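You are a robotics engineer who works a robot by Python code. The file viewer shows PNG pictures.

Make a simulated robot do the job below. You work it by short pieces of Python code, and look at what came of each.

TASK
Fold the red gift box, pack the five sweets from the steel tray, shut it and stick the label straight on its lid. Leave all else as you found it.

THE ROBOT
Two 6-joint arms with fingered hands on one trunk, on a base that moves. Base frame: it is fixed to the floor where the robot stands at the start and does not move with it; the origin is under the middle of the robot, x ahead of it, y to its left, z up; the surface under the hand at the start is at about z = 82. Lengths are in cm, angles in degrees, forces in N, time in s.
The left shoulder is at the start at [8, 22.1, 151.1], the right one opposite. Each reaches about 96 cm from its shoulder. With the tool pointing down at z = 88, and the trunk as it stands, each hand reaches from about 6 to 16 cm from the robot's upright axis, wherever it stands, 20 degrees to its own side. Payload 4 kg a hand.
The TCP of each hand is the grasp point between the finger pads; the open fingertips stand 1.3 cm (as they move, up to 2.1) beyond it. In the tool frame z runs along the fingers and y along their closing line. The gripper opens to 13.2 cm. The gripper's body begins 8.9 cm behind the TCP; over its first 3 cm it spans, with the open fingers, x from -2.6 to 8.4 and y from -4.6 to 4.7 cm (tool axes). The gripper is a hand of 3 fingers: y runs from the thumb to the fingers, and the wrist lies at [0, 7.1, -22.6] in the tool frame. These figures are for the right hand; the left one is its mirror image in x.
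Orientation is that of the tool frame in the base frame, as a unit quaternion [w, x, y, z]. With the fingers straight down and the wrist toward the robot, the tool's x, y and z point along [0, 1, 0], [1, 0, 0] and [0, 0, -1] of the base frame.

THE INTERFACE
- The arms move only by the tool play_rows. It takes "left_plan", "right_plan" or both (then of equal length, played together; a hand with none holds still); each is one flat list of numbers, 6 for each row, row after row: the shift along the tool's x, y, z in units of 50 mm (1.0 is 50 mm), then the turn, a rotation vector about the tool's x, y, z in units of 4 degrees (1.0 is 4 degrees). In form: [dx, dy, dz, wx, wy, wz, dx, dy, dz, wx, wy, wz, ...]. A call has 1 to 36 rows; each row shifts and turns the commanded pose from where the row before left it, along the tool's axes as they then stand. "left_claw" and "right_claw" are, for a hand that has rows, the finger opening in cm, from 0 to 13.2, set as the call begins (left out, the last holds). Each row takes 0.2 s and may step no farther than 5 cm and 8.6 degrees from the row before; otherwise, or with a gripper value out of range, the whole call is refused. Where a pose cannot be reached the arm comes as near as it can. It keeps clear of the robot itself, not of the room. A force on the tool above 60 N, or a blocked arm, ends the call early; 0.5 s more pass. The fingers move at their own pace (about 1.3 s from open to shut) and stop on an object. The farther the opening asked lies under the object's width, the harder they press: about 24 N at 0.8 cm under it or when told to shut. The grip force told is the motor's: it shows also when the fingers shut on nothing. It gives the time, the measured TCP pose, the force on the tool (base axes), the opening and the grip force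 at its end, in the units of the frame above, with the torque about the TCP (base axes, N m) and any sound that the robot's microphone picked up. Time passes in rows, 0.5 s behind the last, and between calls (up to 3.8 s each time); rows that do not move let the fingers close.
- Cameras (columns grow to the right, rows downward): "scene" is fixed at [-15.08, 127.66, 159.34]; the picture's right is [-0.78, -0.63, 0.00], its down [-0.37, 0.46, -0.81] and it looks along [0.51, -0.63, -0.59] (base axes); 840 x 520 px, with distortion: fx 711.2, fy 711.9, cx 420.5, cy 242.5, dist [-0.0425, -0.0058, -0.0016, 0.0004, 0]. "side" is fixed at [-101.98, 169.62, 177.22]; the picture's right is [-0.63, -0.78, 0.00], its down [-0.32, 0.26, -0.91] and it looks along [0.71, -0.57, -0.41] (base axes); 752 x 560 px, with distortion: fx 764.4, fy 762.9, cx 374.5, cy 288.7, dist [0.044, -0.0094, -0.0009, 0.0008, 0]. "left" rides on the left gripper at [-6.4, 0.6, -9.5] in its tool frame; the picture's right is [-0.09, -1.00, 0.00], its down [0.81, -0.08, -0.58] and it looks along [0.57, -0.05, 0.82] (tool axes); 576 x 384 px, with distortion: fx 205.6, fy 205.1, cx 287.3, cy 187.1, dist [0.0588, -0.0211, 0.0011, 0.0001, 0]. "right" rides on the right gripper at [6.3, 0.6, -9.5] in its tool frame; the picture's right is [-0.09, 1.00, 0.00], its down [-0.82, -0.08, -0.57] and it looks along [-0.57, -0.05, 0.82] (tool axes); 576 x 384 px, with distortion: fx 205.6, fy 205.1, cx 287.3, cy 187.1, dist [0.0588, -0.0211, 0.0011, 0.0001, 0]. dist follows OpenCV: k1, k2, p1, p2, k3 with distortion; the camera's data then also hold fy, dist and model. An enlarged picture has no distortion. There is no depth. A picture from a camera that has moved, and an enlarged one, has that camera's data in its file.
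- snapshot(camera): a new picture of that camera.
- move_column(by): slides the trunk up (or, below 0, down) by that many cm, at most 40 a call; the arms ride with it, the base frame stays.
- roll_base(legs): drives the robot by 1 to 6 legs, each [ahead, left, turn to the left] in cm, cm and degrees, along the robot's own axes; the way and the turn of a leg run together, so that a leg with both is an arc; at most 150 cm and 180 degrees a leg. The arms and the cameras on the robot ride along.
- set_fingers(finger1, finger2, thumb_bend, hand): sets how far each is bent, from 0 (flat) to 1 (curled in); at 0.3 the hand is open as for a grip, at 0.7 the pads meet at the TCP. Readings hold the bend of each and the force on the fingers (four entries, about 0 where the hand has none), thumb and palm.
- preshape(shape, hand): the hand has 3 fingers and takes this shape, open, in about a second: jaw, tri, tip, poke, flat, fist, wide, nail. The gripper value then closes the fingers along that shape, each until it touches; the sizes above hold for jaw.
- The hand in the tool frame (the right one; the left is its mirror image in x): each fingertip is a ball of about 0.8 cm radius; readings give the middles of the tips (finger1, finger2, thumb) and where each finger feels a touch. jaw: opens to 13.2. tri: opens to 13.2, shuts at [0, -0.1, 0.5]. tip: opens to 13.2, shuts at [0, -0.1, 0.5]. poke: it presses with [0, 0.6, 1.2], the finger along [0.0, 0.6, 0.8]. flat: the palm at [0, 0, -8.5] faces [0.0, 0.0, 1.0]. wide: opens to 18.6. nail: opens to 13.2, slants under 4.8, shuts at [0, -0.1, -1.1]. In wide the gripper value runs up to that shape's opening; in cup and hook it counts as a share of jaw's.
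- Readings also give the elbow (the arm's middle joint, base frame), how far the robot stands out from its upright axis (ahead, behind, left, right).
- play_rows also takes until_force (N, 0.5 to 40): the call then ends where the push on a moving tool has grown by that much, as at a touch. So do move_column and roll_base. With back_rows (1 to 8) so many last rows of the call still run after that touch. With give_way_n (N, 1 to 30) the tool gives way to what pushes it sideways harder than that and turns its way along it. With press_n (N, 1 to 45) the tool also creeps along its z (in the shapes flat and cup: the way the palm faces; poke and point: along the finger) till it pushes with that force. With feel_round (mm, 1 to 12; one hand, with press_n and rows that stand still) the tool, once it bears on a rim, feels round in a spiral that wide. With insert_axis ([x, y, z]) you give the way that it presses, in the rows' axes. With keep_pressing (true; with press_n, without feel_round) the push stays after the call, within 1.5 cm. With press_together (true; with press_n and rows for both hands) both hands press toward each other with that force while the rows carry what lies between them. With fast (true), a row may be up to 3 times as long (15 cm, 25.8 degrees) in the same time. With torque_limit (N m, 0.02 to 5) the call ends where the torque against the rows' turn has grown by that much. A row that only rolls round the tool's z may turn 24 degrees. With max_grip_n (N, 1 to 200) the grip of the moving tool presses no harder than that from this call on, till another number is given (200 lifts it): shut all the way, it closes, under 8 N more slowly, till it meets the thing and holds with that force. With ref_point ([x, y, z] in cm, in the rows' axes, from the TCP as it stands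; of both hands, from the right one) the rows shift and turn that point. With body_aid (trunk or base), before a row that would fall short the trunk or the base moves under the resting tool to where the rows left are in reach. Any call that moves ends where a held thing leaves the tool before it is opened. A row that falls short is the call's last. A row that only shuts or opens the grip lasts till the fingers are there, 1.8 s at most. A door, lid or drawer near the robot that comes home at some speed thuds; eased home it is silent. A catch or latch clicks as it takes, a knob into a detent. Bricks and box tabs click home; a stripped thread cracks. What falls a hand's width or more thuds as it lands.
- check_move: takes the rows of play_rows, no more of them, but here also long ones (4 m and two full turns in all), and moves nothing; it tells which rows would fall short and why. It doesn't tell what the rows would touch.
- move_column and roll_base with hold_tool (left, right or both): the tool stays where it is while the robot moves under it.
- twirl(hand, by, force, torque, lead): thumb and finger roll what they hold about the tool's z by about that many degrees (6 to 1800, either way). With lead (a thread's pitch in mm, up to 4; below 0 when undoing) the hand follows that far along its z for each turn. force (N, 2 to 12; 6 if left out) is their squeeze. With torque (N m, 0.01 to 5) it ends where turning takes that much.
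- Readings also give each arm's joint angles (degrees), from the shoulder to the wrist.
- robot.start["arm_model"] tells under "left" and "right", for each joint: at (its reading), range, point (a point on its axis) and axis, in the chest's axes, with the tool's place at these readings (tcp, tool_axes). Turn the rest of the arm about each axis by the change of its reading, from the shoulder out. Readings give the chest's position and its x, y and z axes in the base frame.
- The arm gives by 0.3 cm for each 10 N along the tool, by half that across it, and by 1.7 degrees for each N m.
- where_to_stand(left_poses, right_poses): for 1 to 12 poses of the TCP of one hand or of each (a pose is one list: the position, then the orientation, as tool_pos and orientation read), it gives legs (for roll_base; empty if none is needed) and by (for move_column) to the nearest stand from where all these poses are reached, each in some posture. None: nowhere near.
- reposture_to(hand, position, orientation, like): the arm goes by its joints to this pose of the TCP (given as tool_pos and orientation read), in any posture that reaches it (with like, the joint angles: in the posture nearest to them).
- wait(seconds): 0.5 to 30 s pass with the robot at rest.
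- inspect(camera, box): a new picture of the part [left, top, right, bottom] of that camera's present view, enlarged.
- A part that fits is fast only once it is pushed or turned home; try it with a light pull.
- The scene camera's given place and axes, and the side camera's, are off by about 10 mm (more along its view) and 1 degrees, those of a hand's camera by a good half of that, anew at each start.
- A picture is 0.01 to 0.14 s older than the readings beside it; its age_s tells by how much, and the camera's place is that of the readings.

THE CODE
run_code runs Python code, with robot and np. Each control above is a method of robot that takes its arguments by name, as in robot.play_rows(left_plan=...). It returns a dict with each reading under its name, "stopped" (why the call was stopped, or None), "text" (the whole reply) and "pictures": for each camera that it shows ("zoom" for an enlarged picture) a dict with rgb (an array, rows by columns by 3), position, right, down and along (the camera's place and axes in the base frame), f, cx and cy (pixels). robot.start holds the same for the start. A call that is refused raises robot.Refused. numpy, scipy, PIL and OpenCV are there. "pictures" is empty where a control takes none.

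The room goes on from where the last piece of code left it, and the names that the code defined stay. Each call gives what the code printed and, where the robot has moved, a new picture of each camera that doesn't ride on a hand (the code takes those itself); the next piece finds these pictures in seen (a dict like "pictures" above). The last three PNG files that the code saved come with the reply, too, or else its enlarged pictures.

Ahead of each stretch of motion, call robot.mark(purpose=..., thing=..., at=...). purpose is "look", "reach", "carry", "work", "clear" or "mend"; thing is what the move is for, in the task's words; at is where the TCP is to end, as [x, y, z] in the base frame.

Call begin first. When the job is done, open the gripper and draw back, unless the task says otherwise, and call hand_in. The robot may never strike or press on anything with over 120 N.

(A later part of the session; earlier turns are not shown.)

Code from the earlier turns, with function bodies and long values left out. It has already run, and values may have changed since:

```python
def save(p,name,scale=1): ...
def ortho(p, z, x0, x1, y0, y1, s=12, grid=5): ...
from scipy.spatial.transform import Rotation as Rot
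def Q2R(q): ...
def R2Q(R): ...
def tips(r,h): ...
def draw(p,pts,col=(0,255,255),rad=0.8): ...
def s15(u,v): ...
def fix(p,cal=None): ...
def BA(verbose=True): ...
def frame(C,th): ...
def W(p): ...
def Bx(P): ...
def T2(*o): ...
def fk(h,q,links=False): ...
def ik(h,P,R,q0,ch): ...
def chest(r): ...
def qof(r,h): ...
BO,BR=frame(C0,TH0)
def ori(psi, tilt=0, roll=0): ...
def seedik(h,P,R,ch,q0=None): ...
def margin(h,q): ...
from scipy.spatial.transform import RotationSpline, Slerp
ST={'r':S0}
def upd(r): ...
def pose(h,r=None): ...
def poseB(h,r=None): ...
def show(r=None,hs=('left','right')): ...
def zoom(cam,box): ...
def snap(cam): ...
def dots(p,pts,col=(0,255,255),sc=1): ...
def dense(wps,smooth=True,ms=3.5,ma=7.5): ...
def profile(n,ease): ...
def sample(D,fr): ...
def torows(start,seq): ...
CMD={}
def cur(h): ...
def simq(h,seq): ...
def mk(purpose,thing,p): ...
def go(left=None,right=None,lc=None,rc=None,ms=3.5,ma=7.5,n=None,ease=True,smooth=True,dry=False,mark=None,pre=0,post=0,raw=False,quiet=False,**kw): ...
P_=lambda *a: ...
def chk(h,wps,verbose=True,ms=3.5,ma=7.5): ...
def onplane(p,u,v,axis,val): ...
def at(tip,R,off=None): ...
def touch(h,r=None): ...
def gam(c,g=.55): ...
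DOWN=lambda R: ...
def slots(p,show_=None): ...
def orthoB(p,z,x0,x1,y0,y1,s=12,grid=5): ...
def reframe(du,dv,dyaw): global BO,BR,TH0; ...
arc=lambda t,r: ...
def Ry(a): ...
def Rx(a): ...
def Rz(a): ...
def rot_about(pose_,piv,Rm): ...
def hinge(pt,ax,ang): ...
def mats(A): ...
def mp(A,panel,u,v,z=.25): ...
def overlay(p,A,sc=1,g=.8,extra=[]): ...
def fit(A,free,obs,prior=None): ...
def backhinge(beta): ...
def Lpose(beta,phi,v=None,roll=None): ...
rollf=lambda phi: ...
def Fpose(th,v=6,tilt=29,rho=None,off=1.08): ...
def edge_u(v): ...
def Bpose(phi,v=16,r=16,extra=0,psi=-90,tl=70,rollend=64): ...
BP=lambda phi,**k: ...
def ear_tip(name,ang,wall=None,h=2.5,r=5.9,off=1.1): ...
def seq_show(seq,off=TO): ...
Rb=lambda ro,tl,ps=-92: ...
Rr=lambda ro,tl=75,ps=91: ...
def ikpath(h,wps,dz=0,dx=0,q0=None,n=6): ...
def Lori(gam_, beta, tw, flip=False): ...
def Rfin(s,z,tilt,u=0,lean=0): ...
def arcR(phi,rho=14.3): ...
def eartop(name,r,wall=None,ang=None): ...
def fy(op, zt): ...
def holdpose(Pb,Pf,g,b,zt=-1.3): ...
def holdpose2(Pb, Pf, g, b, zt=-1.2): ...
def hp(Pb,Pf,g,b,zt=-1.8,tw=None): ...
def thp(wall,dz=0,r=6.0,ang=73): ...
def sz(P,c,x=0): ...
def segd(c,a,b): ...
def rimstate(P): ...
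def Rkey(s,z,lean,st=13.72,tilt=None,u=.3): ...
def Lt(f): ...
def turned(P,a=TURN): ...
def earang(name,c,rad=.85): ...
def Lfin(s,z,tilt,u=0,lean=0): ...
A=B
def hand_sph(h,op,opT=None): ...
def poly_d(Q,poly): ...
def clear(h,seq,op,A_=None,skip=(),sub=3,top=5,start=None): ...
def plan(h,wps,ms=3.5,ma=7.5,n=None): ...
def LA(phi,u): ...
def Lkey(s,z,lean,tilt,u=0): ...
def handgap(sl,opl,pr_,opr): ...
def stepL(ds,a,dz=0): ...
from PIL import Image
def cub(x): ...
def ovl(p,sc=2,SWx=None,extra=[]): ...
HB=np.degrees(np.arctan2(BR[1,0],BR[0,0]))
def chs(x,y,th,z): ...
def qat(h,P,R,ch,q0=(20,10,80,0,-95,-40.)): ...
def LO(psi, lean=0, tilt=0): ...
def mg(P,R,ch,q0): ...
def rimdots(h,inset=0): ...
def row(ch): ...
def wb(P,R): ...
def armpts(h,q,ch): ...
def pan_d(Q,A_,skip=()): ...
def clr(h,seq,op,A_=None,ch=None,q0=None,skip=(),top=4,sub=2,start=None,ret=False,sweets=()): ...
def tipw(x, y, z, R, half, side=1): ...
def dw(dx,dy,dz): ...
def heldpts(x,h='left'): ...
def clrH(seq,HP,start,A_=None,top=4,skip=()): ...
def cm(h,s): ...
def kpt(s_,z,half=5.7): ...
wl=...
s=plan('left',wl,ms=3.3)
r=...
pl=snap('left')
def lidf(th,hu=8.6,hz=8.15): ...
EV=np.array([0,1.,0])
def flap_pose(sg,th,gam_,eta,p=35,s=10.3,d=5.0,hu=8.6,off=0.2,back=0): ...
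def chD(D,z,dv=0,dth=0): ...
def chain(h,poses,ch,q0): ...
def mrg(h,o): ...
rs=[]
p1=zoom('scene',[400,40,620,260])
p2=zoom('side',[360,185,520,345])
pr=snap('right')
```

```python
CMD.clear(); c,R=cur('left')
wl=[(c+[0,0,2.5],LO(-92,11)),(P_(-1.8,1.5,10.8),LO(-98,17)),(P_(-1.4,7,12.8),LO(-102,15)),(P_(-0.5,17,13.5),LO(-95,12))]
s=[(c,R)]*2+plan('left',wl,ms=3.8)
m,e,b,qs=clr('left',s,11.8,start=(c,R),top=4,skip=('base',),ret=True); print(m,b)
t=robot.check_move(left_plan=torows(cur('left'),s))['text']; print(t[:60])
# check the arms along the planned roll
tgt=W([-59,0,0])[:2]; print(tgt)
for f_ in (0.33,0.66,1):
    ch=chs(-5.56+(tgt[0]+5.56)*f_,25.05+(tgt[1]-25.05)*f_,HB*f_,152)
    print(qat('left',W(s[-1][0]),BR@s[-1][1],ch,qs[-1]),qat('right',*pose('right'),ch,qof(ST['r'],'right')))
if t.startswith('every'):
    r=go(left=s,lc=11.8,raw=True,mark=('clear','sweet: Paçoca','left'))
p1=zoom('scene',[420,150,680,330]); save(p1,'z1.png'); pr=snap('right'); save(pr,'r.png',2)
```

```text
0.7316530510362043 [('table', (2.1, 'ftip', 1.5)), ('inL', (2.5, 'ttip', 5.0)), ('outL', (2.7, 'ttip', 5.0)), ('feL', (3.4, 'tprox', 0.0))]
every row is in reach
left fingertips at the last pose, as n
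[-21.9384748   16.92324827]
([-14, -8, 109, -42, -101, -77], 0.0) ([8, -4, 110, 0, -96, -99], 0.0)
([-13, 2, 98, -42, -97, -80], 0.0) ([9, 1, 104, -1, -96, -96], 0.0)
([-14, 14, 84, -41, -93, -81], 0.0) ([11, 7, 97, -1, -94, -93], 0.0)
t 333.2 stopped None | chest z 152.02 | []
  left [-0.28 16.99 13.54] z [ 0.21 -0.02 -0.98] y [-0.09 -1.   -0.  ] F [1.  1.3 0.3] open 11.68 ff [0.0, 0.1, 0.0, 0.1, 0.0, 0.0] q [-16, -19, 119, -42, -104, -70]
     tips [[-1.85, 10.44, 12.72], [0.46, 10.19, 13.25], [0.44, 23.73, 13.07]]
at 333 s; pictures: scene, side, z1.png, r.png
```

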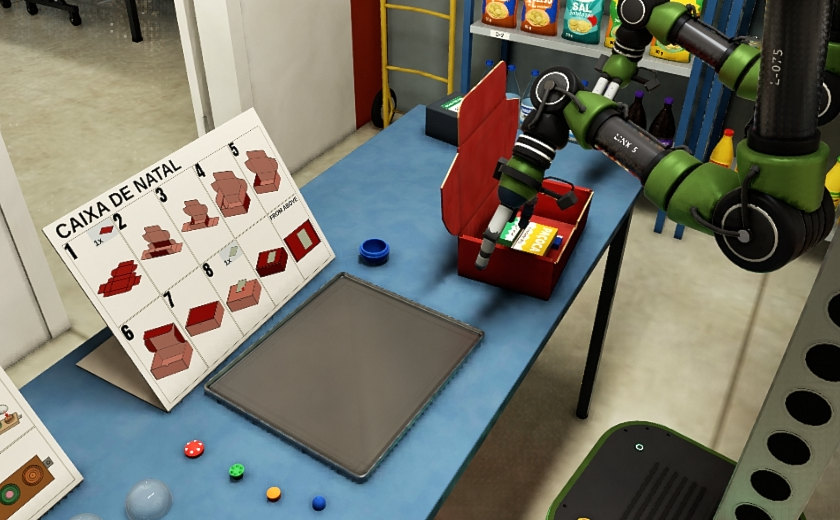

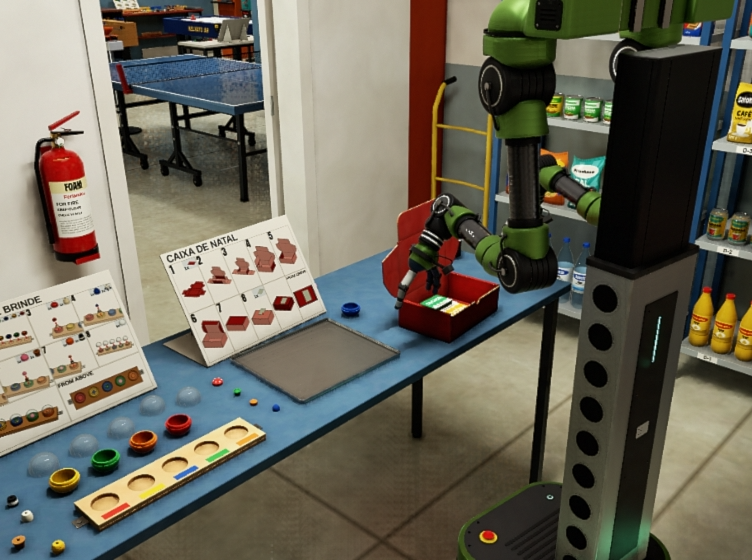

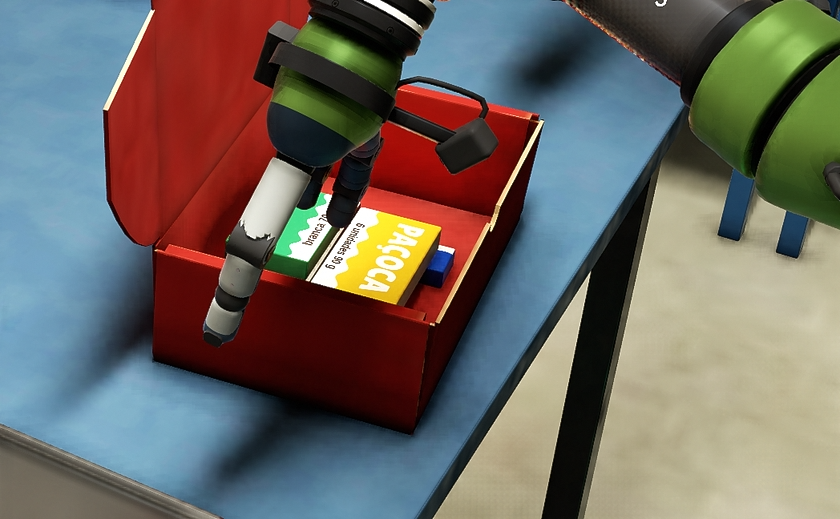

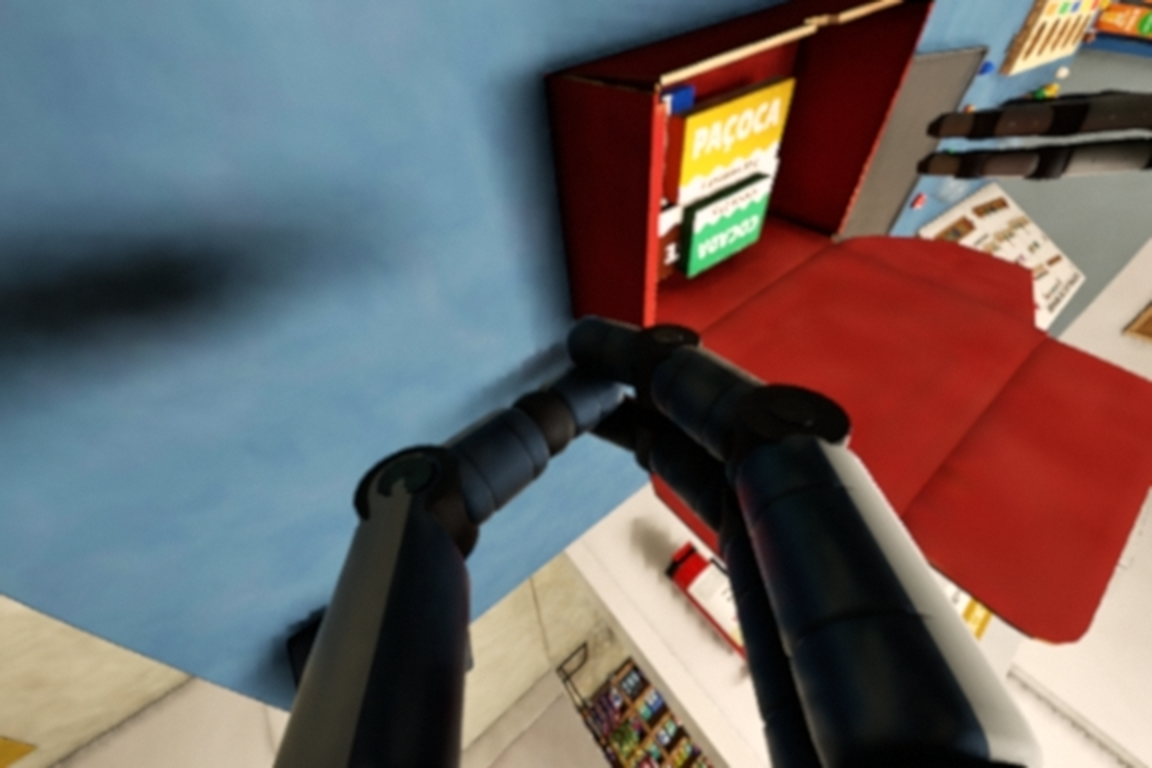

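```python
def Am(th,gL=0,gR=None,be=0,back=86.5):
    B=dict(A); B.update(back=back,lid=180-back-th,dustL=gL,dustR=gL if gR is None else gR,tuck=be); return B
def PO(sg,pitch,yaw=0):
    # hand pointing ahead and down by pitch, fingers to its own side; yaw>0 points it inward
    z=np.array([np.cos(np.radians(pitch)),0,-np.sin(np.radians(pitch))]); y=sg*EV; R=np.stack([np.cross(y,z),y,z],1); return Rz(-sg*yaw)@R
def tuckf(th,be,hu=8.4):
    H,es,nl=lidf(th,hu); C=H+es*16; b=np.radians(be)
    et=es*np.cos(b)+nl*np.sin(b); no=es*np.sin(b)-nl*np.cos(b); return C,et,no
def push_pose(sg,C,et,no,r,v,R,gap=0.0,rad=0.85):
    tp=np.array([[1.19,0.1,0.48],[-1.19,0.1,0.48]])@R.T
    low=tp[np.argmax(tp@et)] if sg==-1 else tp[np.argmin(tp[:,2])]
    low=tp[np.argmin(tp[:,2])]
    P=C+EV*v+et*(r-low@et)+no*(0.15+rad+gap-np.min(tp@no))
    return P,R
def tuck_pose(th,be,pitch,r=6,v=-1.5,gap=0,hu=8.4,yaw=0): return push_pose(-1,*tuckf(th,be,hu),r,v,PO(-1,pitch,yaw),gap)
def lid_pose(th,pitch=60,s=13,v=6.5,gap=0,hu=8.4,yaw=0):
    H,es,nl=lidf(th,hu); return push_pose(1,H,es,-nl,s,v,PO(1,pitch,yaw),gap)
ch=chD(59,152); TH1=52; PP_=38
fl=lambda sg:[flap_pose(sg,93,g,27+(88-27)*g/100,PP_) for g in (0,30,60,100)]+[flap_pose(sg,th,100,88,PP_) for th in (72,TH1)]
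for h,sg,q0 in (('left',1,(5,30,60,50,-100,0)),('right',-1,(-5,30,60,-50,-100,0))):
    o=chain(h,fl(sg),ch,q0); print(h,mrg(h,o),[q.round().astype(int).tolist() for q,e in o])
    for (p,R),B,(q,e) in zip(fl(sg),[Am(93,g) for g in (0,30,60,100)]+[Am(th,100) for th in (72,TH1)],o):
        print('  ',clr(h,[(p,R)],0.3,B,ch,q,skip=('dustL','dustR'),ret=True,top=3)[2])
qR=o[-1][0]
tk=[(TH1,0,60),(TH1,30,55),(TH1,60,45),(TH1,103,33),(38,105,26),(24,105,18)]
o=chain('right',[tuck_pose(*a_) for a_ in tk],ch,(20,0,100,-50,-70,20)); print('tuck',mrg('right',o),[q.round().astype(int).tolist() for q,e in o])
Lh=flap_pose(1,TH1,100,88,PP_)
for a_,(q,e) in zip(tk,o):
    ps_=tuck_pose(*a_); Lp=Lh if a_[0]==TH1 else lid_pose(a_[0])
    print('  ',np.round(ps_[0],1),clr('right',[ps_],0,Am(a_[0],100,be=a_[1]),ch,q,ret=True,top=3)[2],handgap([Lp],0,ps_,0))
print('L vs tuck',clr('left',[Lh],0.3,Am(TH1,100,be=103),ch,(-7,-5,68,122,-40,-39),skip=('dustL',),ret=True,top=3)[2])
o=chain('left',[lid_pose(th) for th in (TH1,38,24,0)],ch,(-20,0,100,50,-70,-20)); print('lid',mrg('left',o),[q.round().astype(int).tolist() for q,e in o], handgap([lid_pose(TH1)],0,tuck_pose(TH1,103,33),0))
```

```text
left 5.96503865653213 [[14, 48, 22, 51, -109, -5], [13, 23, 66, 61, -104, 22], [9, 10, 86, 61, -87, 38], [-4, 1, 97, 47, -58, 63], [-6, -10, 92, 74, -38, 21], [-6, -8, 71, 122, -43, -42]]
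   [('lid', (3.8, 'ttip', 0.0)), ('tuck', (6.4, 'ftip', 0.0)), ('outL', (9.6, 'ftip', 0.0))]
   [('lid', (3.9, 'ftip', 0.0)), ('tuck', (6.2, 'ftip', 0.0)), ('outL', (9.4, 'ftip', 0.0))]
   [('lid', (3.6, 'ftip', 0.0)), ('tuck', (5.9, 'ftip', 0.0)), ('outL', (8.8, 'ftip', 0.0))]
   [('lid', (3.2, 'ftip', 0.0)), ('tuck', (5.4, 'ftip', 0.0)), ('outL', (8.5, 'ftip', 0.0))]
   [('lid', (3.2, 'ftip', 0.0)), ('tuck', (5.4, 'ftip', 0.0)), ('outL', (6.0, 'ftip', 0.0))]
   [('outL', (2.7, 'ftip', 0.0)), ('inL', (2.7, 'ftip', 0.0)), ('lid', (3.2, 'ftip', 0.0))]
right 5.454182917590202 [[13, 46, 26, 51, -110, -3], [13, 23, 67, 61, -104, 22], [8, 9, 86, 60, -87, 39], [-6, 1, 97, 46, -57, 64], [-7, -10, 92, 73, -36, 22], [-8, -8, 71, 124, -41, -43]]
   [('lid', (3.8, 'ttip', 0.0)), ('tuck', (6.4, 'ftip', 0.0)), ('outR', (9.7, 'ftip', 0.0))]
   [('lid', (3.9, 'ftip', 0.0)), ('tuck', (6.2, 'ftip', 0.0)), ('outR', (9.5, 'ftip', 0.0))]
   [('lid', (3.6, 'ftip', 0.0)), ('tuck', (5.9, 'ftip', 0.0)), ('outR', (8.9, 'ftip', 0.0))]
   [('lid', (3.2, 'ftip', 0.0)), ('tuck', (5.4, 'ftip', 0.0)), ('outR', (8.5, 'ftip', 0.0))]
   [('lid', (3.2, 'ftip', 0.0)), ('tuck', (5.4, 'ftip', 0.0)), ('outR', (6.0, 'ftip', 0.0))]
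   [('outR', (2.7, 'ftip', 0.0)), ('inR', (2.7, 'ftip', 0.0)), ('lid', (3.2, 'ftip', 0.0))]
tuck 0.3068766996553425 [[-21, 6, 114, 28, -79, 105], [-23, -2, 116, 26, -71, 102], [-26, -9, 115, 25, -54, 94], [-28, -12, 105, 31, -32, 78], [-31, -15, 96, 45, -16, 59], [-33, -14, 83, 130, -10, -31]]
   [-3.6 -1.5 27.1] [('tuck', (-0.2, 'ftip', 0.0)), ('lid', (5.4, 'ftip', 0.0)), ('dustR', (10.4, 'fmid', 0.0))] [(12.6, 'cam', 'tprox')]
   [-5.9 -1.5 25. ] [('tuck', (-0.1, 'ftip', 0.0)), ('lid', (4.9, 'ftip', 0.0)), ('dustR', (10.1, 'fmid', 0.0))] [(10.0, 'cam', 'tprox')]
   [-7.  -1.5 22.1] [('tuck', (0.1, 'ftip', 0.0)), ('lid', (4.1, 'ftip', 0.0)), ('dustR', (9.3, 'fmid', 0.0))] [(7.7, 'cam', 'tprox')]
   [-5.8 -1.5 18. ] [('tuck', (0.3, 'ftip', 0.0)), ('lid', (3.1, 'ftip', 0.0)), ('dustR', (6.7, 'fmid', 0.0))] [(5.7, 'tprox', 'tmid')]
   [-7.5 -1.5 14.2] [('tuck', (0.3, 'ftip', 0.0)), ('lid', (2.9, 'ftip', 0.0)), ('front', (4.0, 'ftip', 0.0))] [(5.8, 'body', 'cam')]
   [-8.6 -1.5 10.2] [('front', (-0.1, 'ftip', 0.0)), ('tuck', (0.3, 'ftip', 0.0)), ('lid', (2.9, 'ftip', 0.0))] [(7.2, 'body', 'cam')]
L vs tuck [('tuck', (0.6, 'tprox', 0.0)), ('outL', (2.7, 'ftip', 0.0)), ('inL', (2.7, 'ftip', 0.0))]
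lid 21.47019265048968 [[-11, 8, 98, 36, -73, 90], [-12, 4, 100, 36, -71, 89], [-12, 1, 99, 37, -67, 87], [-13, -2, 93, 39, -60, 81]] [(4.7, 'body', 'cam')]
at 333 s; pictures: none, as the robot has not moved
```

```python
robot.mark(purpose='reach',thing='dust flaps of the gift box',at=[round(float(v),1) for v in pose('left')[0]])
r=robot.roll_base(legs=[[-17.4,-6.2,13.5]],hold_tool='both'); upd(r); CMD.clear(); show(r)
print(r['robot x, y, heading'], Bx(np.array(r['chest position'])))
p1=zoom('scene',[400,40,620,260]); p2=zoom('side',[360,185,520,345])
save(p1,'z1.png',2); save(p2,'z2.png',2)
```

```text
t 337.7 stopped None | chest z 151.94 | []
  left [-0.42 17.66 13.46] z [ 0.21 -0.02 -0.98] y [-0.07 -1.    0.  ] F [-0.2 -0.1  0.1] open 11.68 ff [0.0, 0.0, 0.0, 0.1, 0.1, 0.0] q [-14, 13, 85, -41, -93, -81]
     tips [[-1.91, 11.09, 12.66], [0.4, 10.87, 13.2], [0.22, 24.41, 12.97]]
  right [ -4.55 -22.6   16.37] z [ 0.2   0.6  -0.78] y [-0.    0.79  0.61] F [0.  0.  0.3] open 0.0 ff [0.0, 0.0, 0.0, 0.0, 0.0, 0.0] q [11, 7, 98, -1, -95, -94]
     tips [[-5.62, -22.03, 15.91], [-3.25, -22.6, 16.32], [-4.59, -22.71, 16.38]]
[-22.0, 16.89, 13.7] [-58.70231701  -0.3828675   70.        ]
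at 338 s; pictures: scene, side, z1.png, z2.png
```

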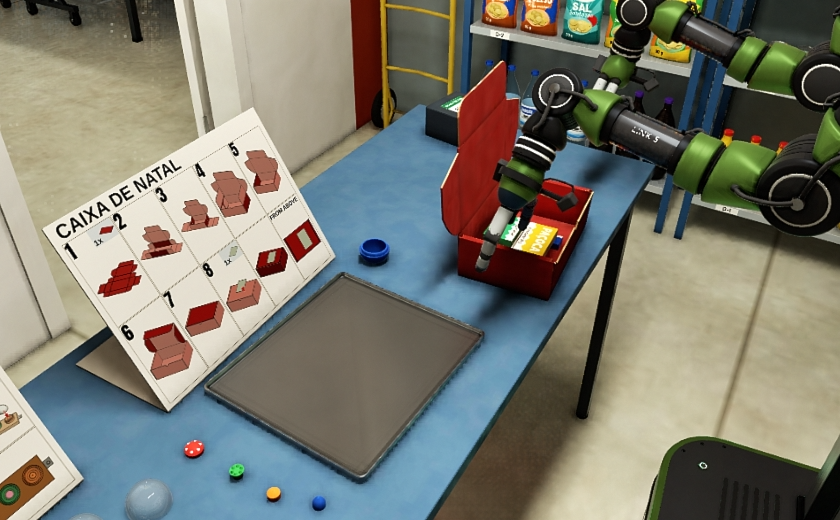

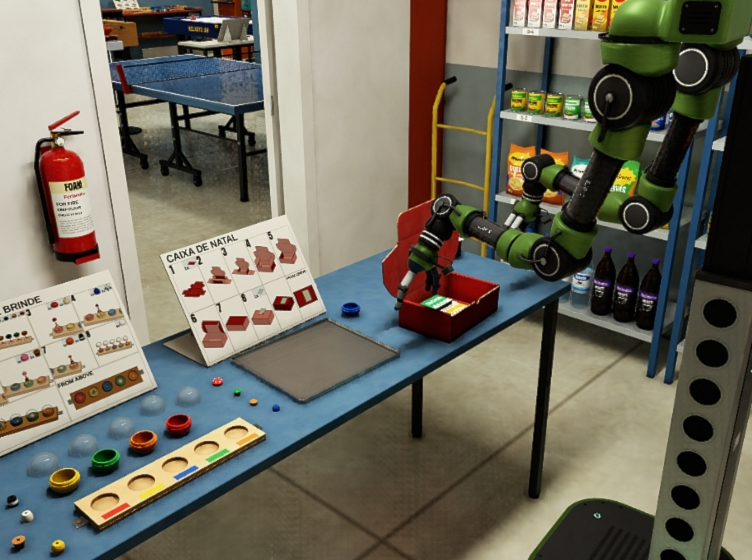

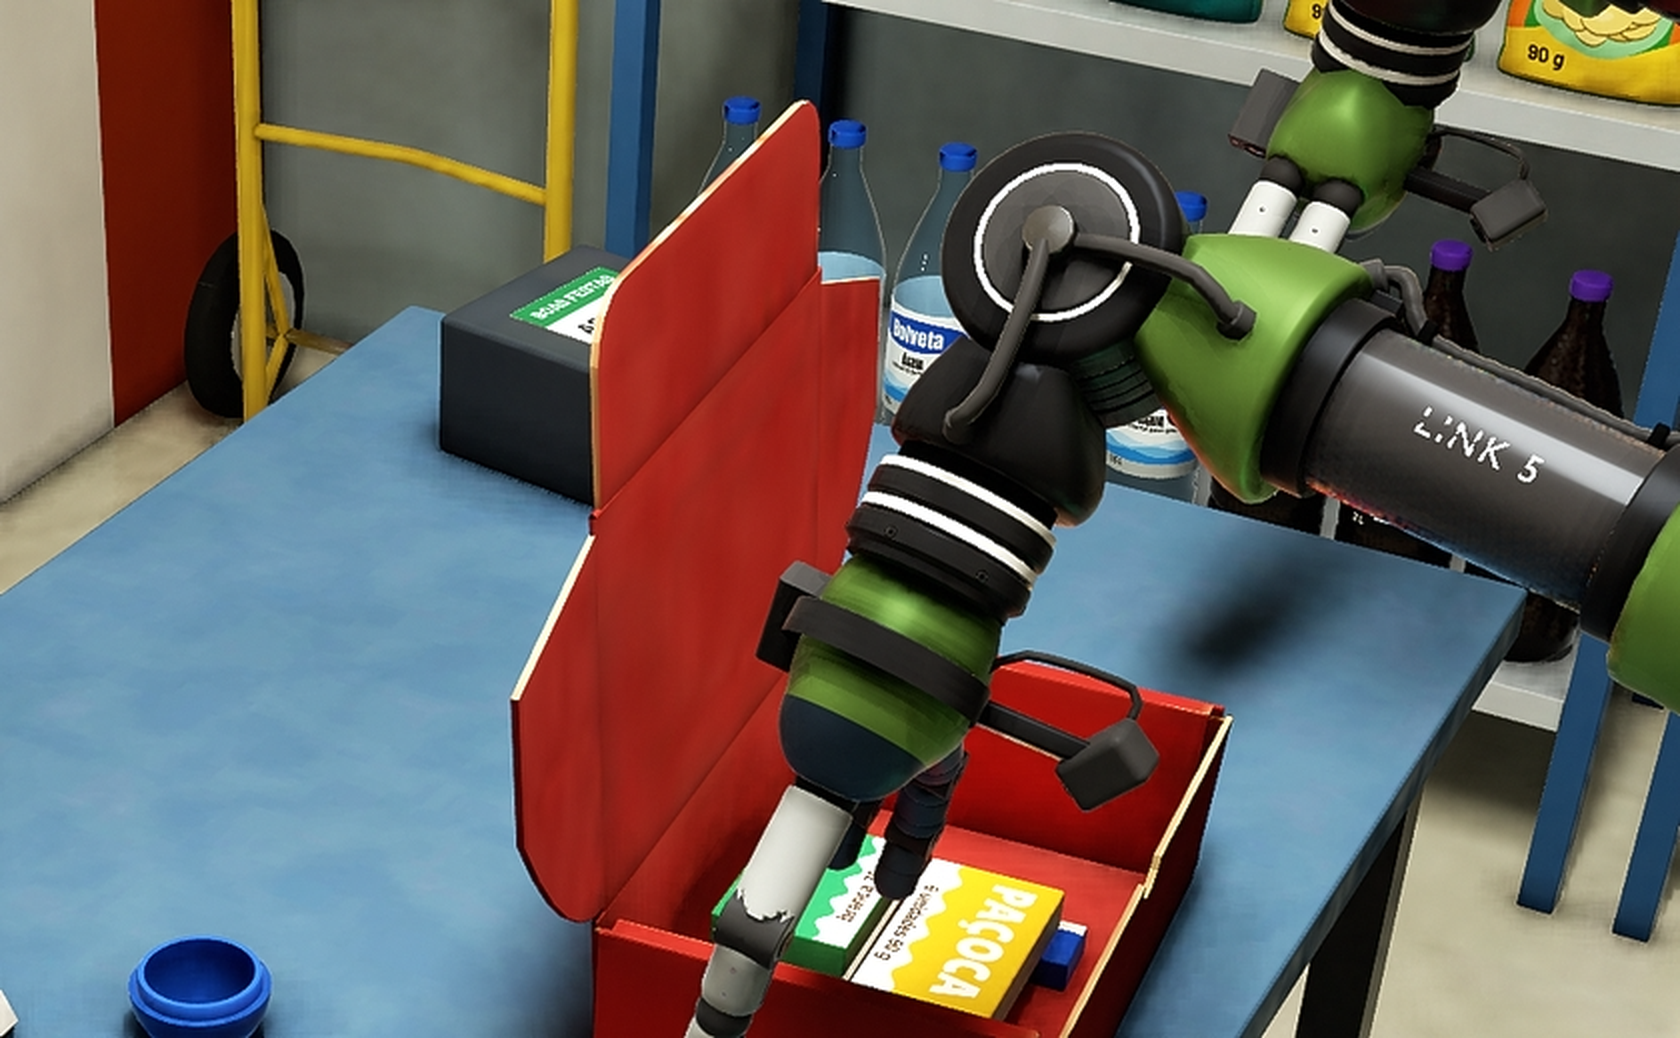

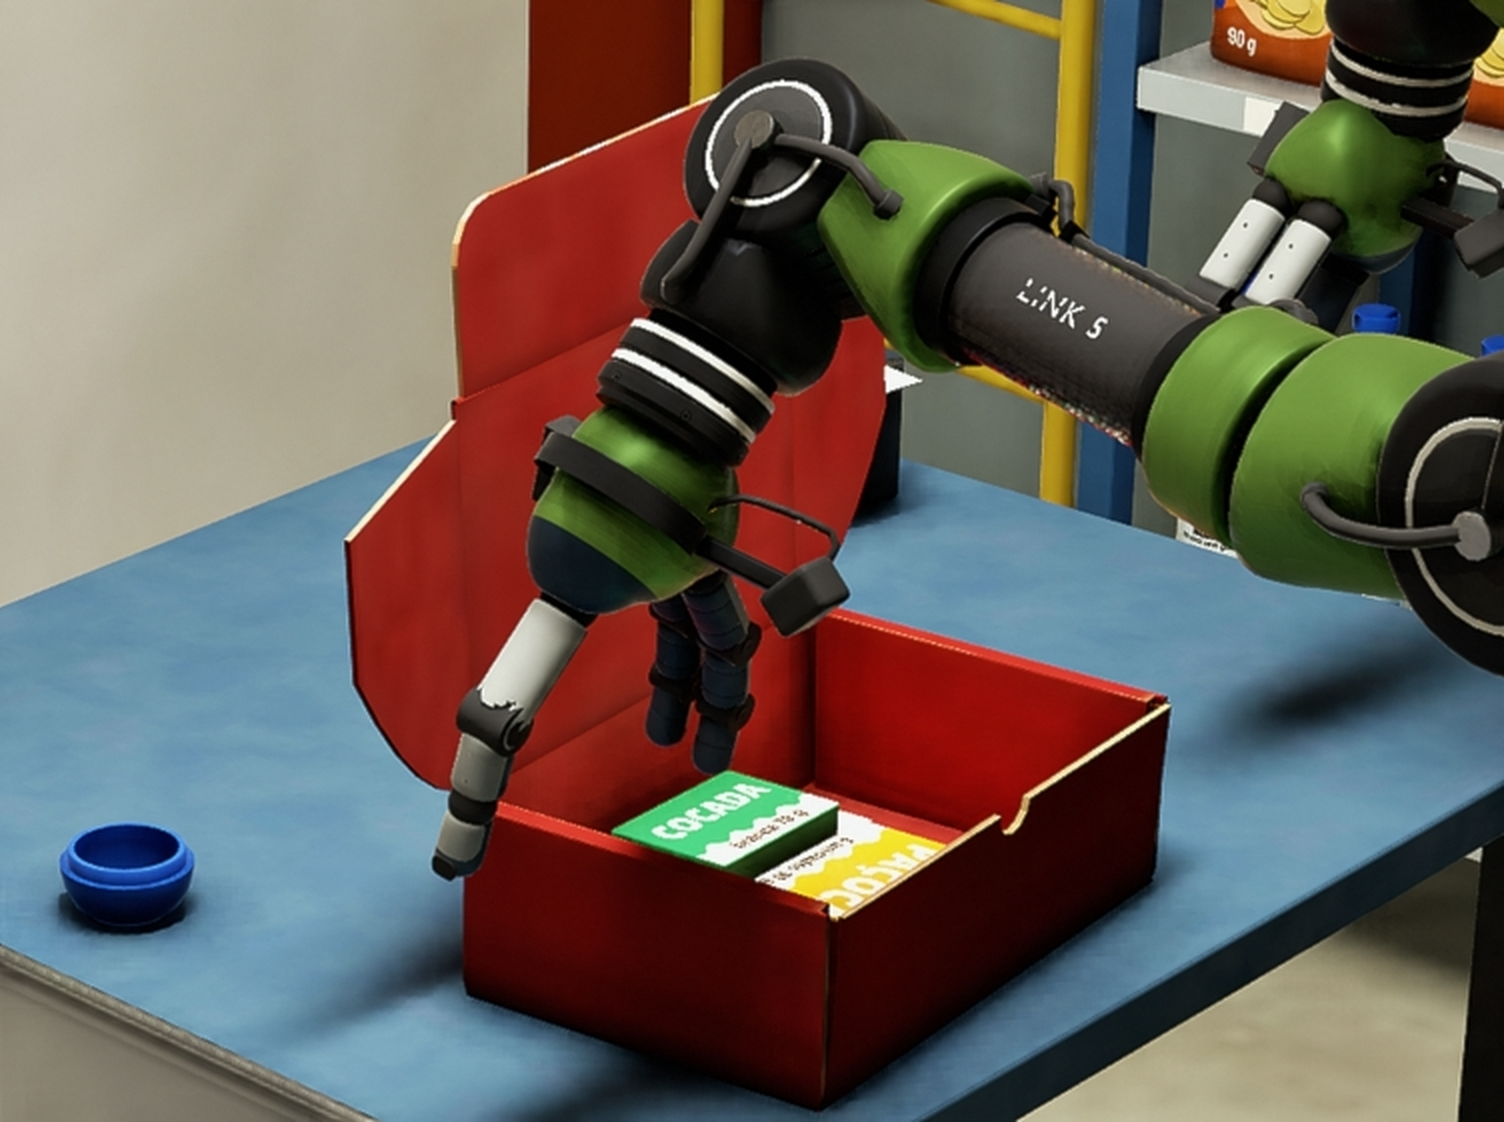

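```python
obs=[(p1,2,520,700,'dustL',29,18.7),(p1,2,878,280,'dustR',29,-18.7),(p1,2,597,517,'lid',32.15,11.6),(p1,2,821,268,'lid',32.15,-11.6),(p2,2,351,543,'dustL',29,18.7),(p2,2,458,402,'lid',32.15,11.6),
(p2,2,466,993,'base',8.15,12.5),(p2,2,824,1108,'base',-8.15,12.5),(p2,2,1153,876,'base',-8.15,-12.5)]
A1=dict(A); A1['dustL']=A1['dustR']=0
A1=fit(A1,['u','v','yaw','lid'],obs)
for pan,u_,v_ in (('dustL',26.5,16.6),('dustR',26.5,-16.6),('lid',16.2,11.6),('lid',32.15,0)): print(pan,np.round(mp(A1,pan,u_,v_,0.125),2))
print(np.round(flap_pose(1,93.5,0,0,off=0,back=-0.45)[0],2))
```

```text
{'u': -0.03, 'v': -0.29, 'yaw': -0.11, 'lid': 0.35} res mm [0.7 1.1 1.5 0.6 0.7 1.9 3.1 0.5 1.4]
dustL [ 9.45 16.3  18.43]
dustR [  9.39 -16.9   18.43]
lid [ 8.74 11.3   8.15]
lid [ 9.81 -0.3  24.07]
[ 9.23 16.6  18.43]
at 338 s; pictures: none, as the robot has not moved
```

```python
reframe(0,-0.15,0); CMD.clear(); A.update(u=0,v=0,yaw=0,lid=0.35,dustL=0,dustR=0)
TH0=93.9; LEAD=29
preL=flap_pose(1,TH0,0,LEAD,PP_,hu=8.75,back=4.5); preR=flap_pose(-1,TH0,0,LEAD,PP_,hu=8.75,back=4.5)
def sl2(R0,R1,t): return Slerp([0,1],Rot.from_matrix([R0,R1]))(t).as_matrix()
cL,RL=cur('left'); cR,RR=cur('right')
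print(np.round(preL[0],1), np.degrees(Rot.from_matrix(RL.T@preL[1]).magnitude()), np.degrees(Rot.from_matrix(RR.T@preR[1]).magnitude()))
def viaL(t,tl): return Ry(-tl)@sl2(RL,preL[1],t)
def viaR(t,tl): return Ry(-tl)@sl2(RR,preR[1],t)
wL=[(P_(-1,21,16),viaL(0.33,12)),(P_(2,23.5,19.5),viaL(0.68,14)),preL]
wR=[(P_(-2,-23,18),viaR(0.33,10)),(P_(2.5,-23.5,20),viaR(0.68,12)),preR]
sL=plan('left',wL,ma=7.8); sR=plan('right',wR,ma=7.8,n=len(sL))
for h,s in (('left',sL),('right',sR)):
    m,e,b,qs=clr(h,s,7,start=cur(h),ret=True,top=4); print(h,len(s),round(m),e,b); print(qs[1::4].round().astype(int).tolist())
print(robot.check_move(left_plan=torows(cur('left'),sL),right_plan=torows(cur('right'),sR))['text'][:300])
```

```text
[ 7.9 20.1 21.6] 133.59662087599133 115.02013294146633
left 20 -10 0.006789745862599424 [('dustL', (2.8, 'ftip', 18.0)), ('outL', (3.8, 'ftip', 0.0)), ('inL', (3.9, 'ftip', 0.0)), ('feL', (4.6, 'ftip', 0.0))]
[[-12, 14, 85, -39, -95, -80], [-7, 15, 87, -31, -101, -73], [-3, 16, 87, -23, -107, -66], [2, 17, 87, -13, -113, -59], [8, 21, 82, -2, -119, -51], [12, 24, 77, 10, -122, -42], [15, 28, 70, 21, -124, -31], [16, 32, 61, 32, -125, -18], [17, 36, 52, 44, -123, -6], [17, 39, 45, 53, -119, 4]]
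right 20 -6 0.009554297807725631 [('dustR', (2.9, 'ftip', 19.0)), ('lid', (7.2, 'ttip', 19.5)), ('tuck', (8.0, 'ttip', 19.5)), ('outR', (11.0, 'ftip', 0.0))]
[[11, 8, 96, -1, -97, -91], [13, 10, 94, 3, -102, -82], [14, 13, 91, 8, -107, -71], [16, 16, 86, 13, -112, -61], [17, 19, 81, 19, -116, -51], [18, 23, 75, 27, -118, -40], [19, 27, 68, 33, -120, -29], [18, 31, 61, 40, -121, -16], [17, 35, 53, 48, -121, -4], [17, 38, 47, 54, -119, 5]]
left hand would fall short: row 8, 9, 10, 11, 12, 13, 14, 15, 16, 17, 18, 19 (row 8: joint 5 at its end (1 is at the shoulder); short by 0.3 cm and 2.0 degrees; the last pose is in reach with the trunk moved by 5.0 cm; with body_aid the robot looks for a place from which the rows are in reach)
right
at 338 s; pictures: scene, side
```

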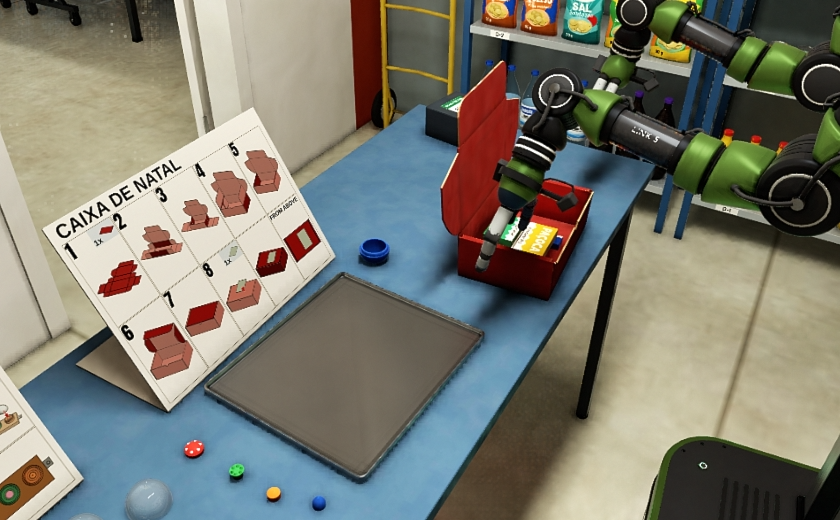

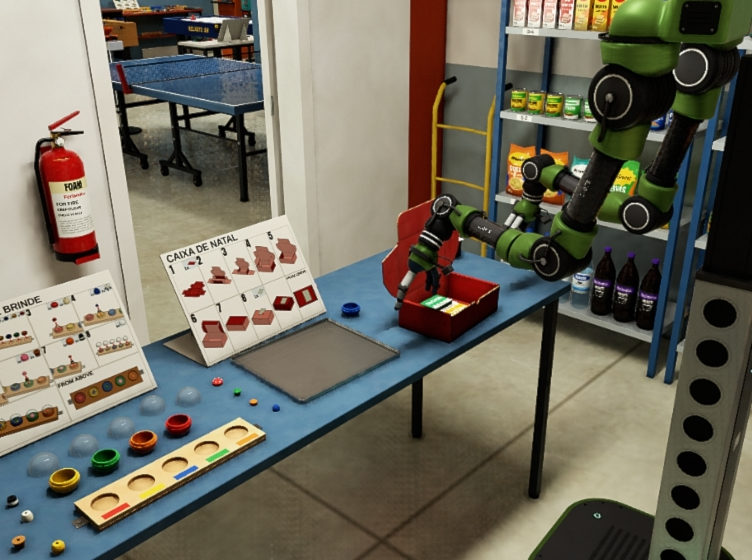

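```python
LEAD=30
def pre_(sg):
    P,_=flap_pose(sg,TH0,0,LEAD,PP_,hu=8.75); _,R=flap_pose(sg,TH0,0,37,PP_-2,hu=8.75); return (P+[-1.0,sg*3.6,0.6],R)
preL=pre_(1); preR=pre_(-1)
wL=[(P_(0,21,15),viaL(0.33,22)),(P_(3,23,17.5),viaL(0.68,22)),preL]
wR=[(P_(-1.5,-23,17),viaR(0.33,14)),(P_(3,-23,18.2),viaR(0.68,16)),preR]
sL=plan('left',wL,ma=8.0); sR=plan('right',wR,ma=8.0,n=len(sL))
for h,s in (('left',sL),('right',sR)):
    m,e,b,qs=clr(h,s,5.5,start=cur(h),ret=True,top=4); print(h,len(s),round(m),e,b); print(qs[1::4].round().astype(int).tolist())
    sg=1 if h=='left' else -1
    fin=flap_pose(sg,TH0,0,LEAD,PP_,hu=8.75)
    print(clr(h,[fin],5.5,start=s[-1],q0=qs[-1],sub=6,ret=True,top=3)[:3])
print(robot.check_move(left_plan=torows(cur('left'),sL),right_plan=torows(cur('right'),sR))['text'][:300])
```

```text
left 21 0 0.007917956446224391 [('dustL', (2.7, 'ttip', 20.5)), ('outL', (3.9, 'ftip', 0.0)), ('inL', (4.2, 'ftip', 0.0)), ('feL', (4.8, 'ftip', 0.0))]
[[-12, 13, 85, -39, -94, -79], [-7, 12, 88, -30, -96, -71], [-2, 11, 91, -21, -98, -63], [3, 11, 92, -11, -101, -55], [8, 15, 87, 1, -106, -50], [13, 18, 82, 12, -110, -42], [16, 21, 75, 24, -112, -34], [17, 26, 67, 33, -115, -21], [18, 30, 59, 43, -115, -9], [18, 34, 50, 53, -113, 3], [18, 35, 46, 58, -111, 8]]
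(np.float64(3.7874206961371613), 0.0017044002001021478, [('dustL', (1.9, 'ftip', 0.7)), ('lid', (3.5, 'ttip', 0.8)), ('tuck', (6.5, 'ttip', 0.8))])
right 21 1 0.008315554114854112 [('dustR', (2.7, 'ttip', 20.5)), ('lid', (6.6, 'ttip', 20.5)), ('tuck', (8.5, 'ttip', 20.5)), ('outR', (10.9, 'ftip', 0.0))]
[[11, 8, 96, 0, -96, -91], [14, 9, 93, 5, -99, -82], [16, 11, 91, 10, -101, -72], [17, 13, 87, 16, -104, -62], [18, 16, 81, 23, -108, -52], [19, 19, 76, 30, -110, -42], [20, 22, 70, 36, -112, -31], [19, 26, 64, 42, -113, -20], [18, 29, 58, 48, -114, -8], [18, 33, 52, 55, -112, 4], [17, 34, 48, 58, -111, 9]]
(np.float64(3.7797181401546), 0.0009903241554092331, [('dustR', (1.9, 'ftip', 0.7)), ('lid', (3.5, 'ttip', 0.8)), ('tuck', (6.5, 'ttip', 0.8))])
every row is in reach
left fingertips at the last pose, as now bent (base frame): [[44.0, 56.8, 101.5], [42.7, 57.7, 99.7], [34.7, 47.0, 101.4]]
right fingertips at the last pose, as now bent (base frame): [[49.0, 13.4, 102.0], [48.2, 12.1, 100.2], [48.4, 12.5, 101.3]]
at 338 s; pictures: scene, side
```

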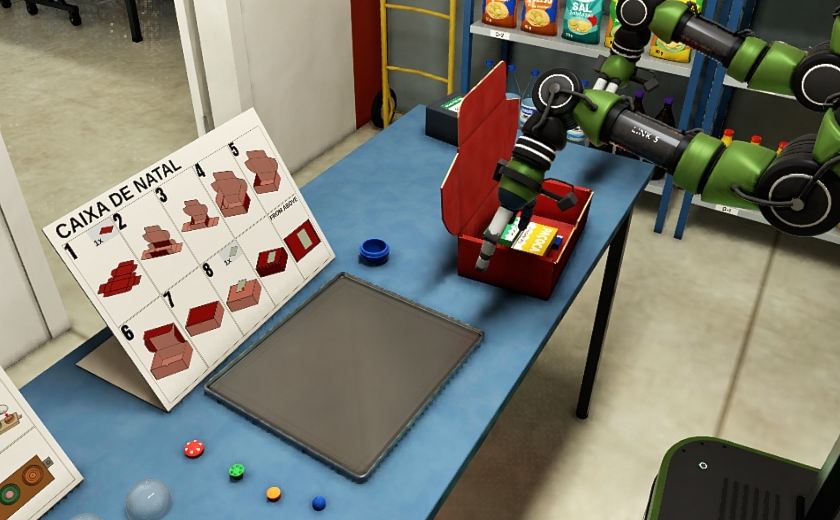

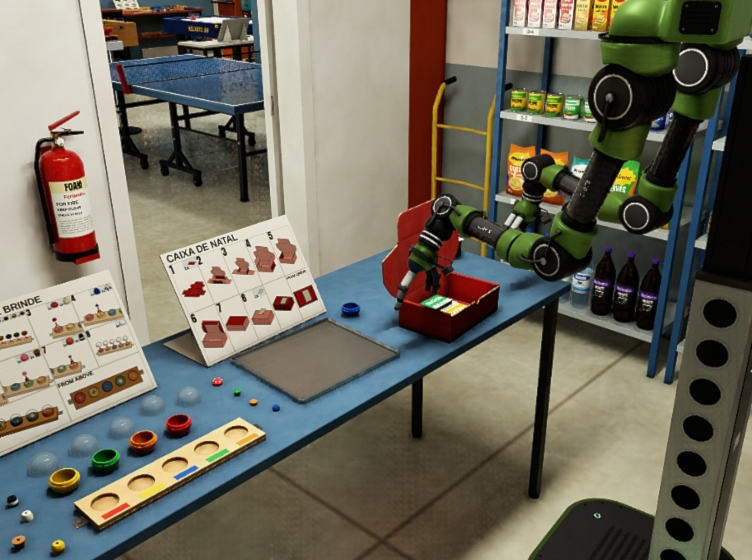

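```python
finL=flap_pose(1,TH0,0,LEAD,PP_,hu=8.75); finR=flap_pose(-1,TH0,0,LEAD,PP_,hu=8.75)
wL=[(P_(0,21,15),viaL(0.33,23)),(P_(3,23,17.3),viaL(0.68,24)),preL,finL]
wR=[(P_(-1.5,-23,17),viaR(0.33,15)),(P_(3,-23,18),viaR(0.68,17)),preR,finR]
sL=plan('left',wL,ma=8.0); sR=plan('right',wR,ma=8.0,n=len(sL)); ok=True
for h,s in (('left',sL),('right',sR)):
    m,e,b,qs=clr(h,s,5.5,start=cur(h),ret=True,top=2); print(h,len(s),round(m),e,b); ok&=b[0][1][0]>1.3
t=robot.check_move(left_plan=torows(cur('left'),sL),right_plan=torows(cur('right'),sR))['text']; print(t[:100])
if ok and t.startswith('every'):
    r=go(left=sL,right=sR,lc=5.5,rc=5.5,raw=True,mark=('reach','dust flaps of the gift box','left'))
    print(np.round(finL[0],2),np.round(finR[0],2))
    pl=snap('left'); pr=snap('right')
    Image.fromarray(np.asarray(overlay(pl,A,2))).save('l.png'); Image.fromarray(np.asarray(overlay(pr,A,2))).save('r.png')
```

```text
left 22 0 0.008089700066048023 [('dustL', (1.9, 'ftip', 21.0)), ('lid', (3.5, 'ttip', 21.5))]
right 22 2 0.004862041245621393 [('dustR', (1.9, 'ftip', 21.0)), ('lid', (3.5, 'ttip', 21.5))]
every row is in reach
left fingertips at the last pose, as now bent (base frame): [[46.3, 52.9, 100.
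t 343.6 stopped None | chest z 151.91 | []
  left [ 9.54 17.   18.55] z [ 0.35 -0.68 -0.64] y [ 0.86  0.5  -0.06] F [-0.6  1.1 -0.5] open 5.52 ff [0.1, 0.0, 0.0, 0.0, 0.1, 0.1] q [13, 42, 35, 54, -111, 2]
     tips [[13.22, 17.75, 18.92], [12.38, 19.07, 17.11], [6.54, 15.0, 18.44]]
  right [  9.39 -16.85  18.63] z [ 0.35  0.68 -0.64] y [ 0.86 -0.5  -0.06] F [-0.5  0.3  0.9] open 5.51 ff [0.0, 0.0, 0.0, 0.1, 0.1, 0.1] q [13, 41, 37, 54, -111, 4]
     tips [[13.04, -17.62, 18.95], [12.22, -18.98, 17.14], [6.28, -14.76, 18.57]]
[ 9.47 17.01 18.7 ] [  9.47 -17.01  18.7 ]
at 344 s; pictures: scene, side, l.png, r.png
```

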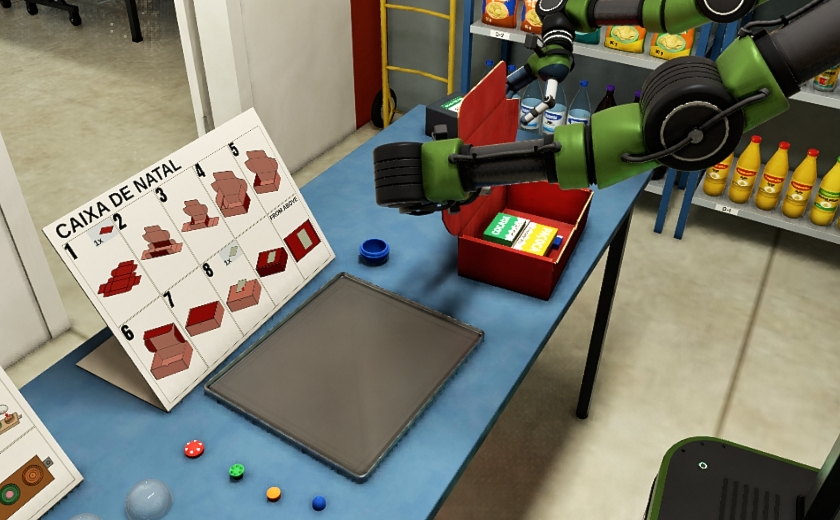

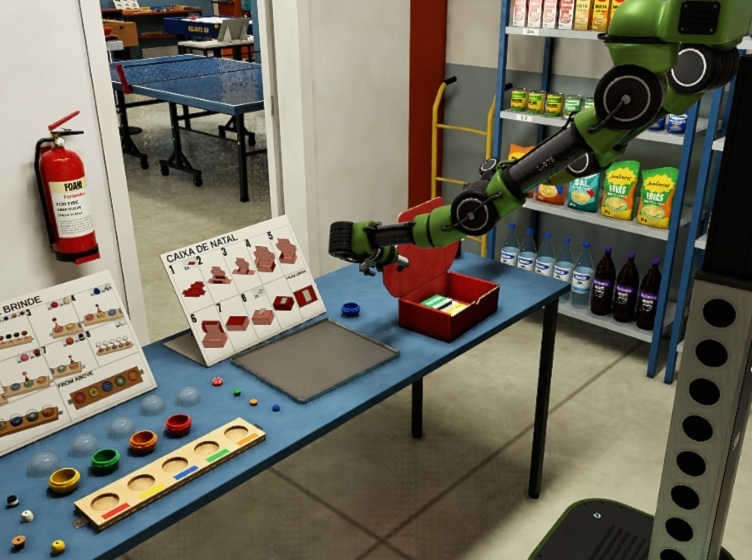

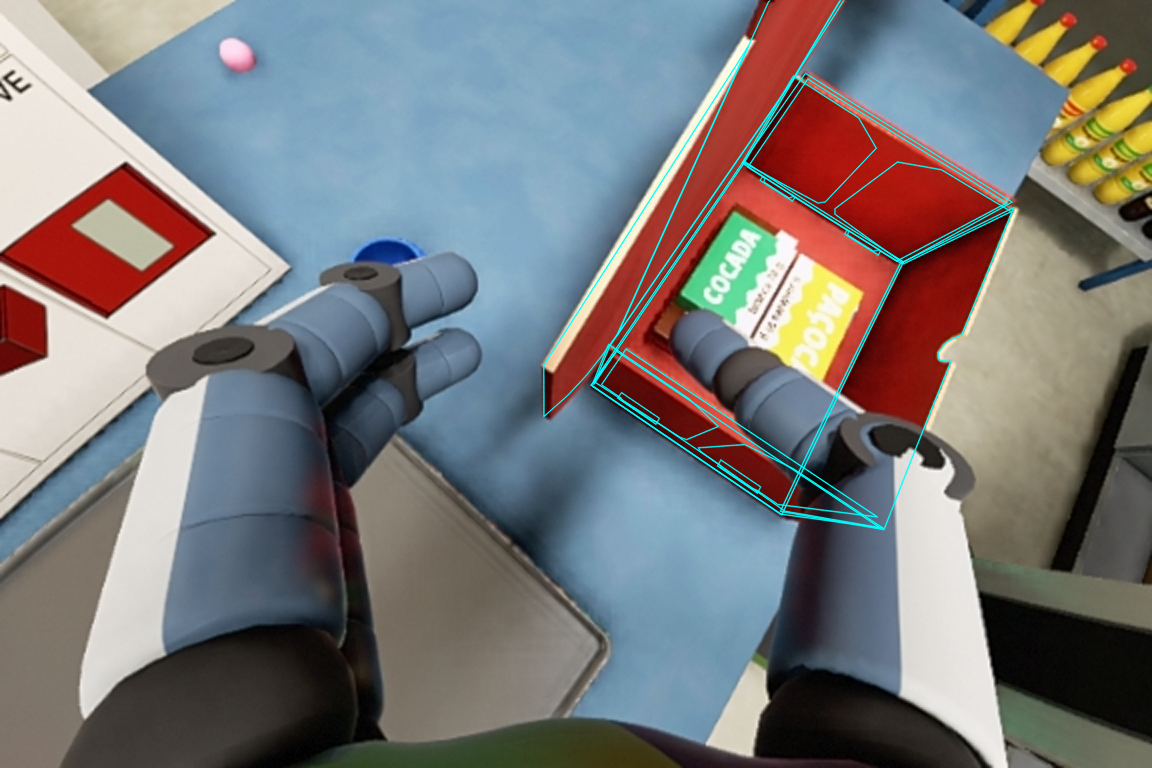

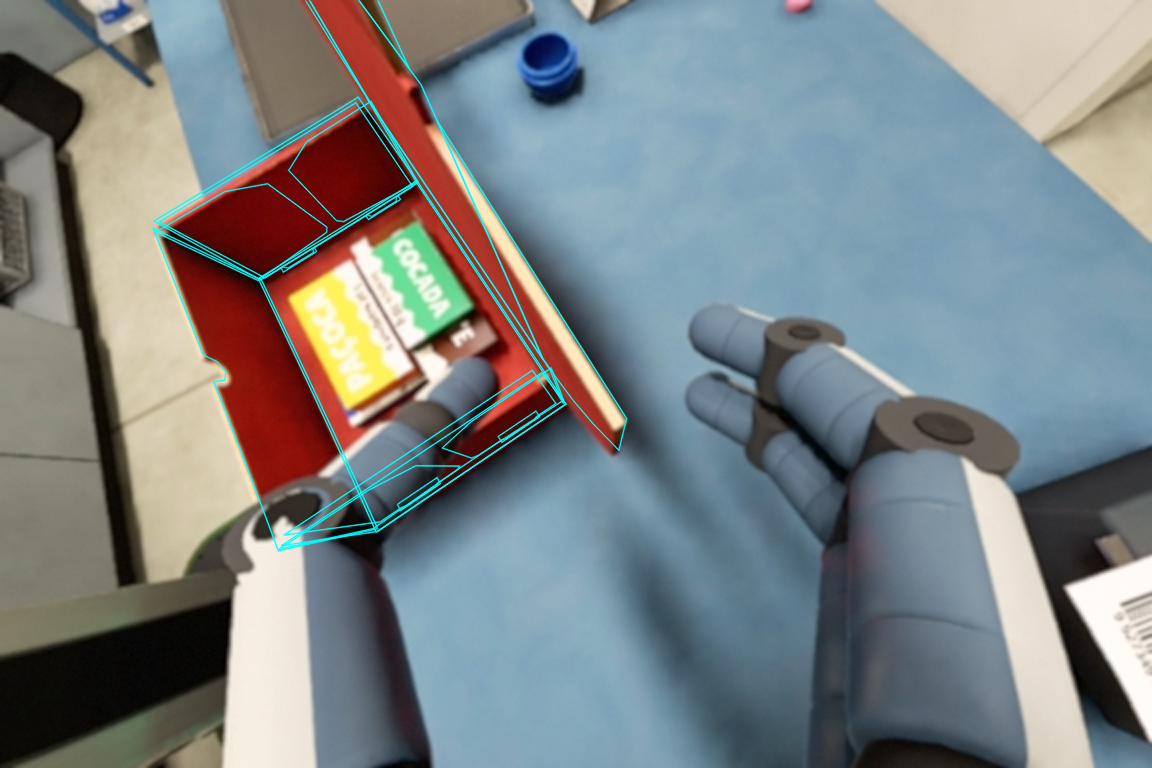

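```python
cL,RL=cur('left'); cR,RR=cur('right')
r=go(left=[(cL+[-0.15,0,0],RL)]*4,right=[(cR+[-0.15,0,0],RR)]*4,lc=0,rc=0,raw=True,max_grip_n=12,mark=('work','dust flaps of the gift box','left'))
print(touch('left'),touch('right'), r['left_wrist_torque'], r['right_wrist_torque'])
pl=snap('left'); pr=snap('right')
Image.fromarray(np.asarray(overlay(pl,A,2))).save('l.png'); Image.fromarray(np.asarray(overlay(pr,A,2))).save('r.png')
```

```text
t 345.0 stopped None | chest z 151.91 | []
  left [ 9.32 16.88 18.68] z [ 0.35 -0.68 -0.64] y [ 0.86  0.5  -0.06] F [ 0.6  0.4 -0.3] open 2.09 ff [0.0, 0.1, 0.1, 0.1, 0.1, 0.0] q [13, 41, 36, 54, -111, 3]
     tips [[11.59, 16.89, 19.13], [10.79, 18.14, 17.35], [7.78, 15.61, 18.52]]
  right [  9.29 -16.87  18.63] z [ 0.35  0.68 -0.64] y [ 0.86 -0.5  -0.06] F [ 0.3 -0.1  1.5] open 1.82 ff [0.0, 0.0, 0.0, 0.0, 0.0, 0.1] q [13, 40, 38, 54, -112, 4]
     tips [[11.21, -16.55, 19.08], [10.67, -18.18, 17.3], [7.76, -15.63, 18.51]]
None None [-0.01, 0.0, 0.0] [-0.03, -0.07, 0.0]
at 345 s; pictures: scene, side, l.png, r.png
```

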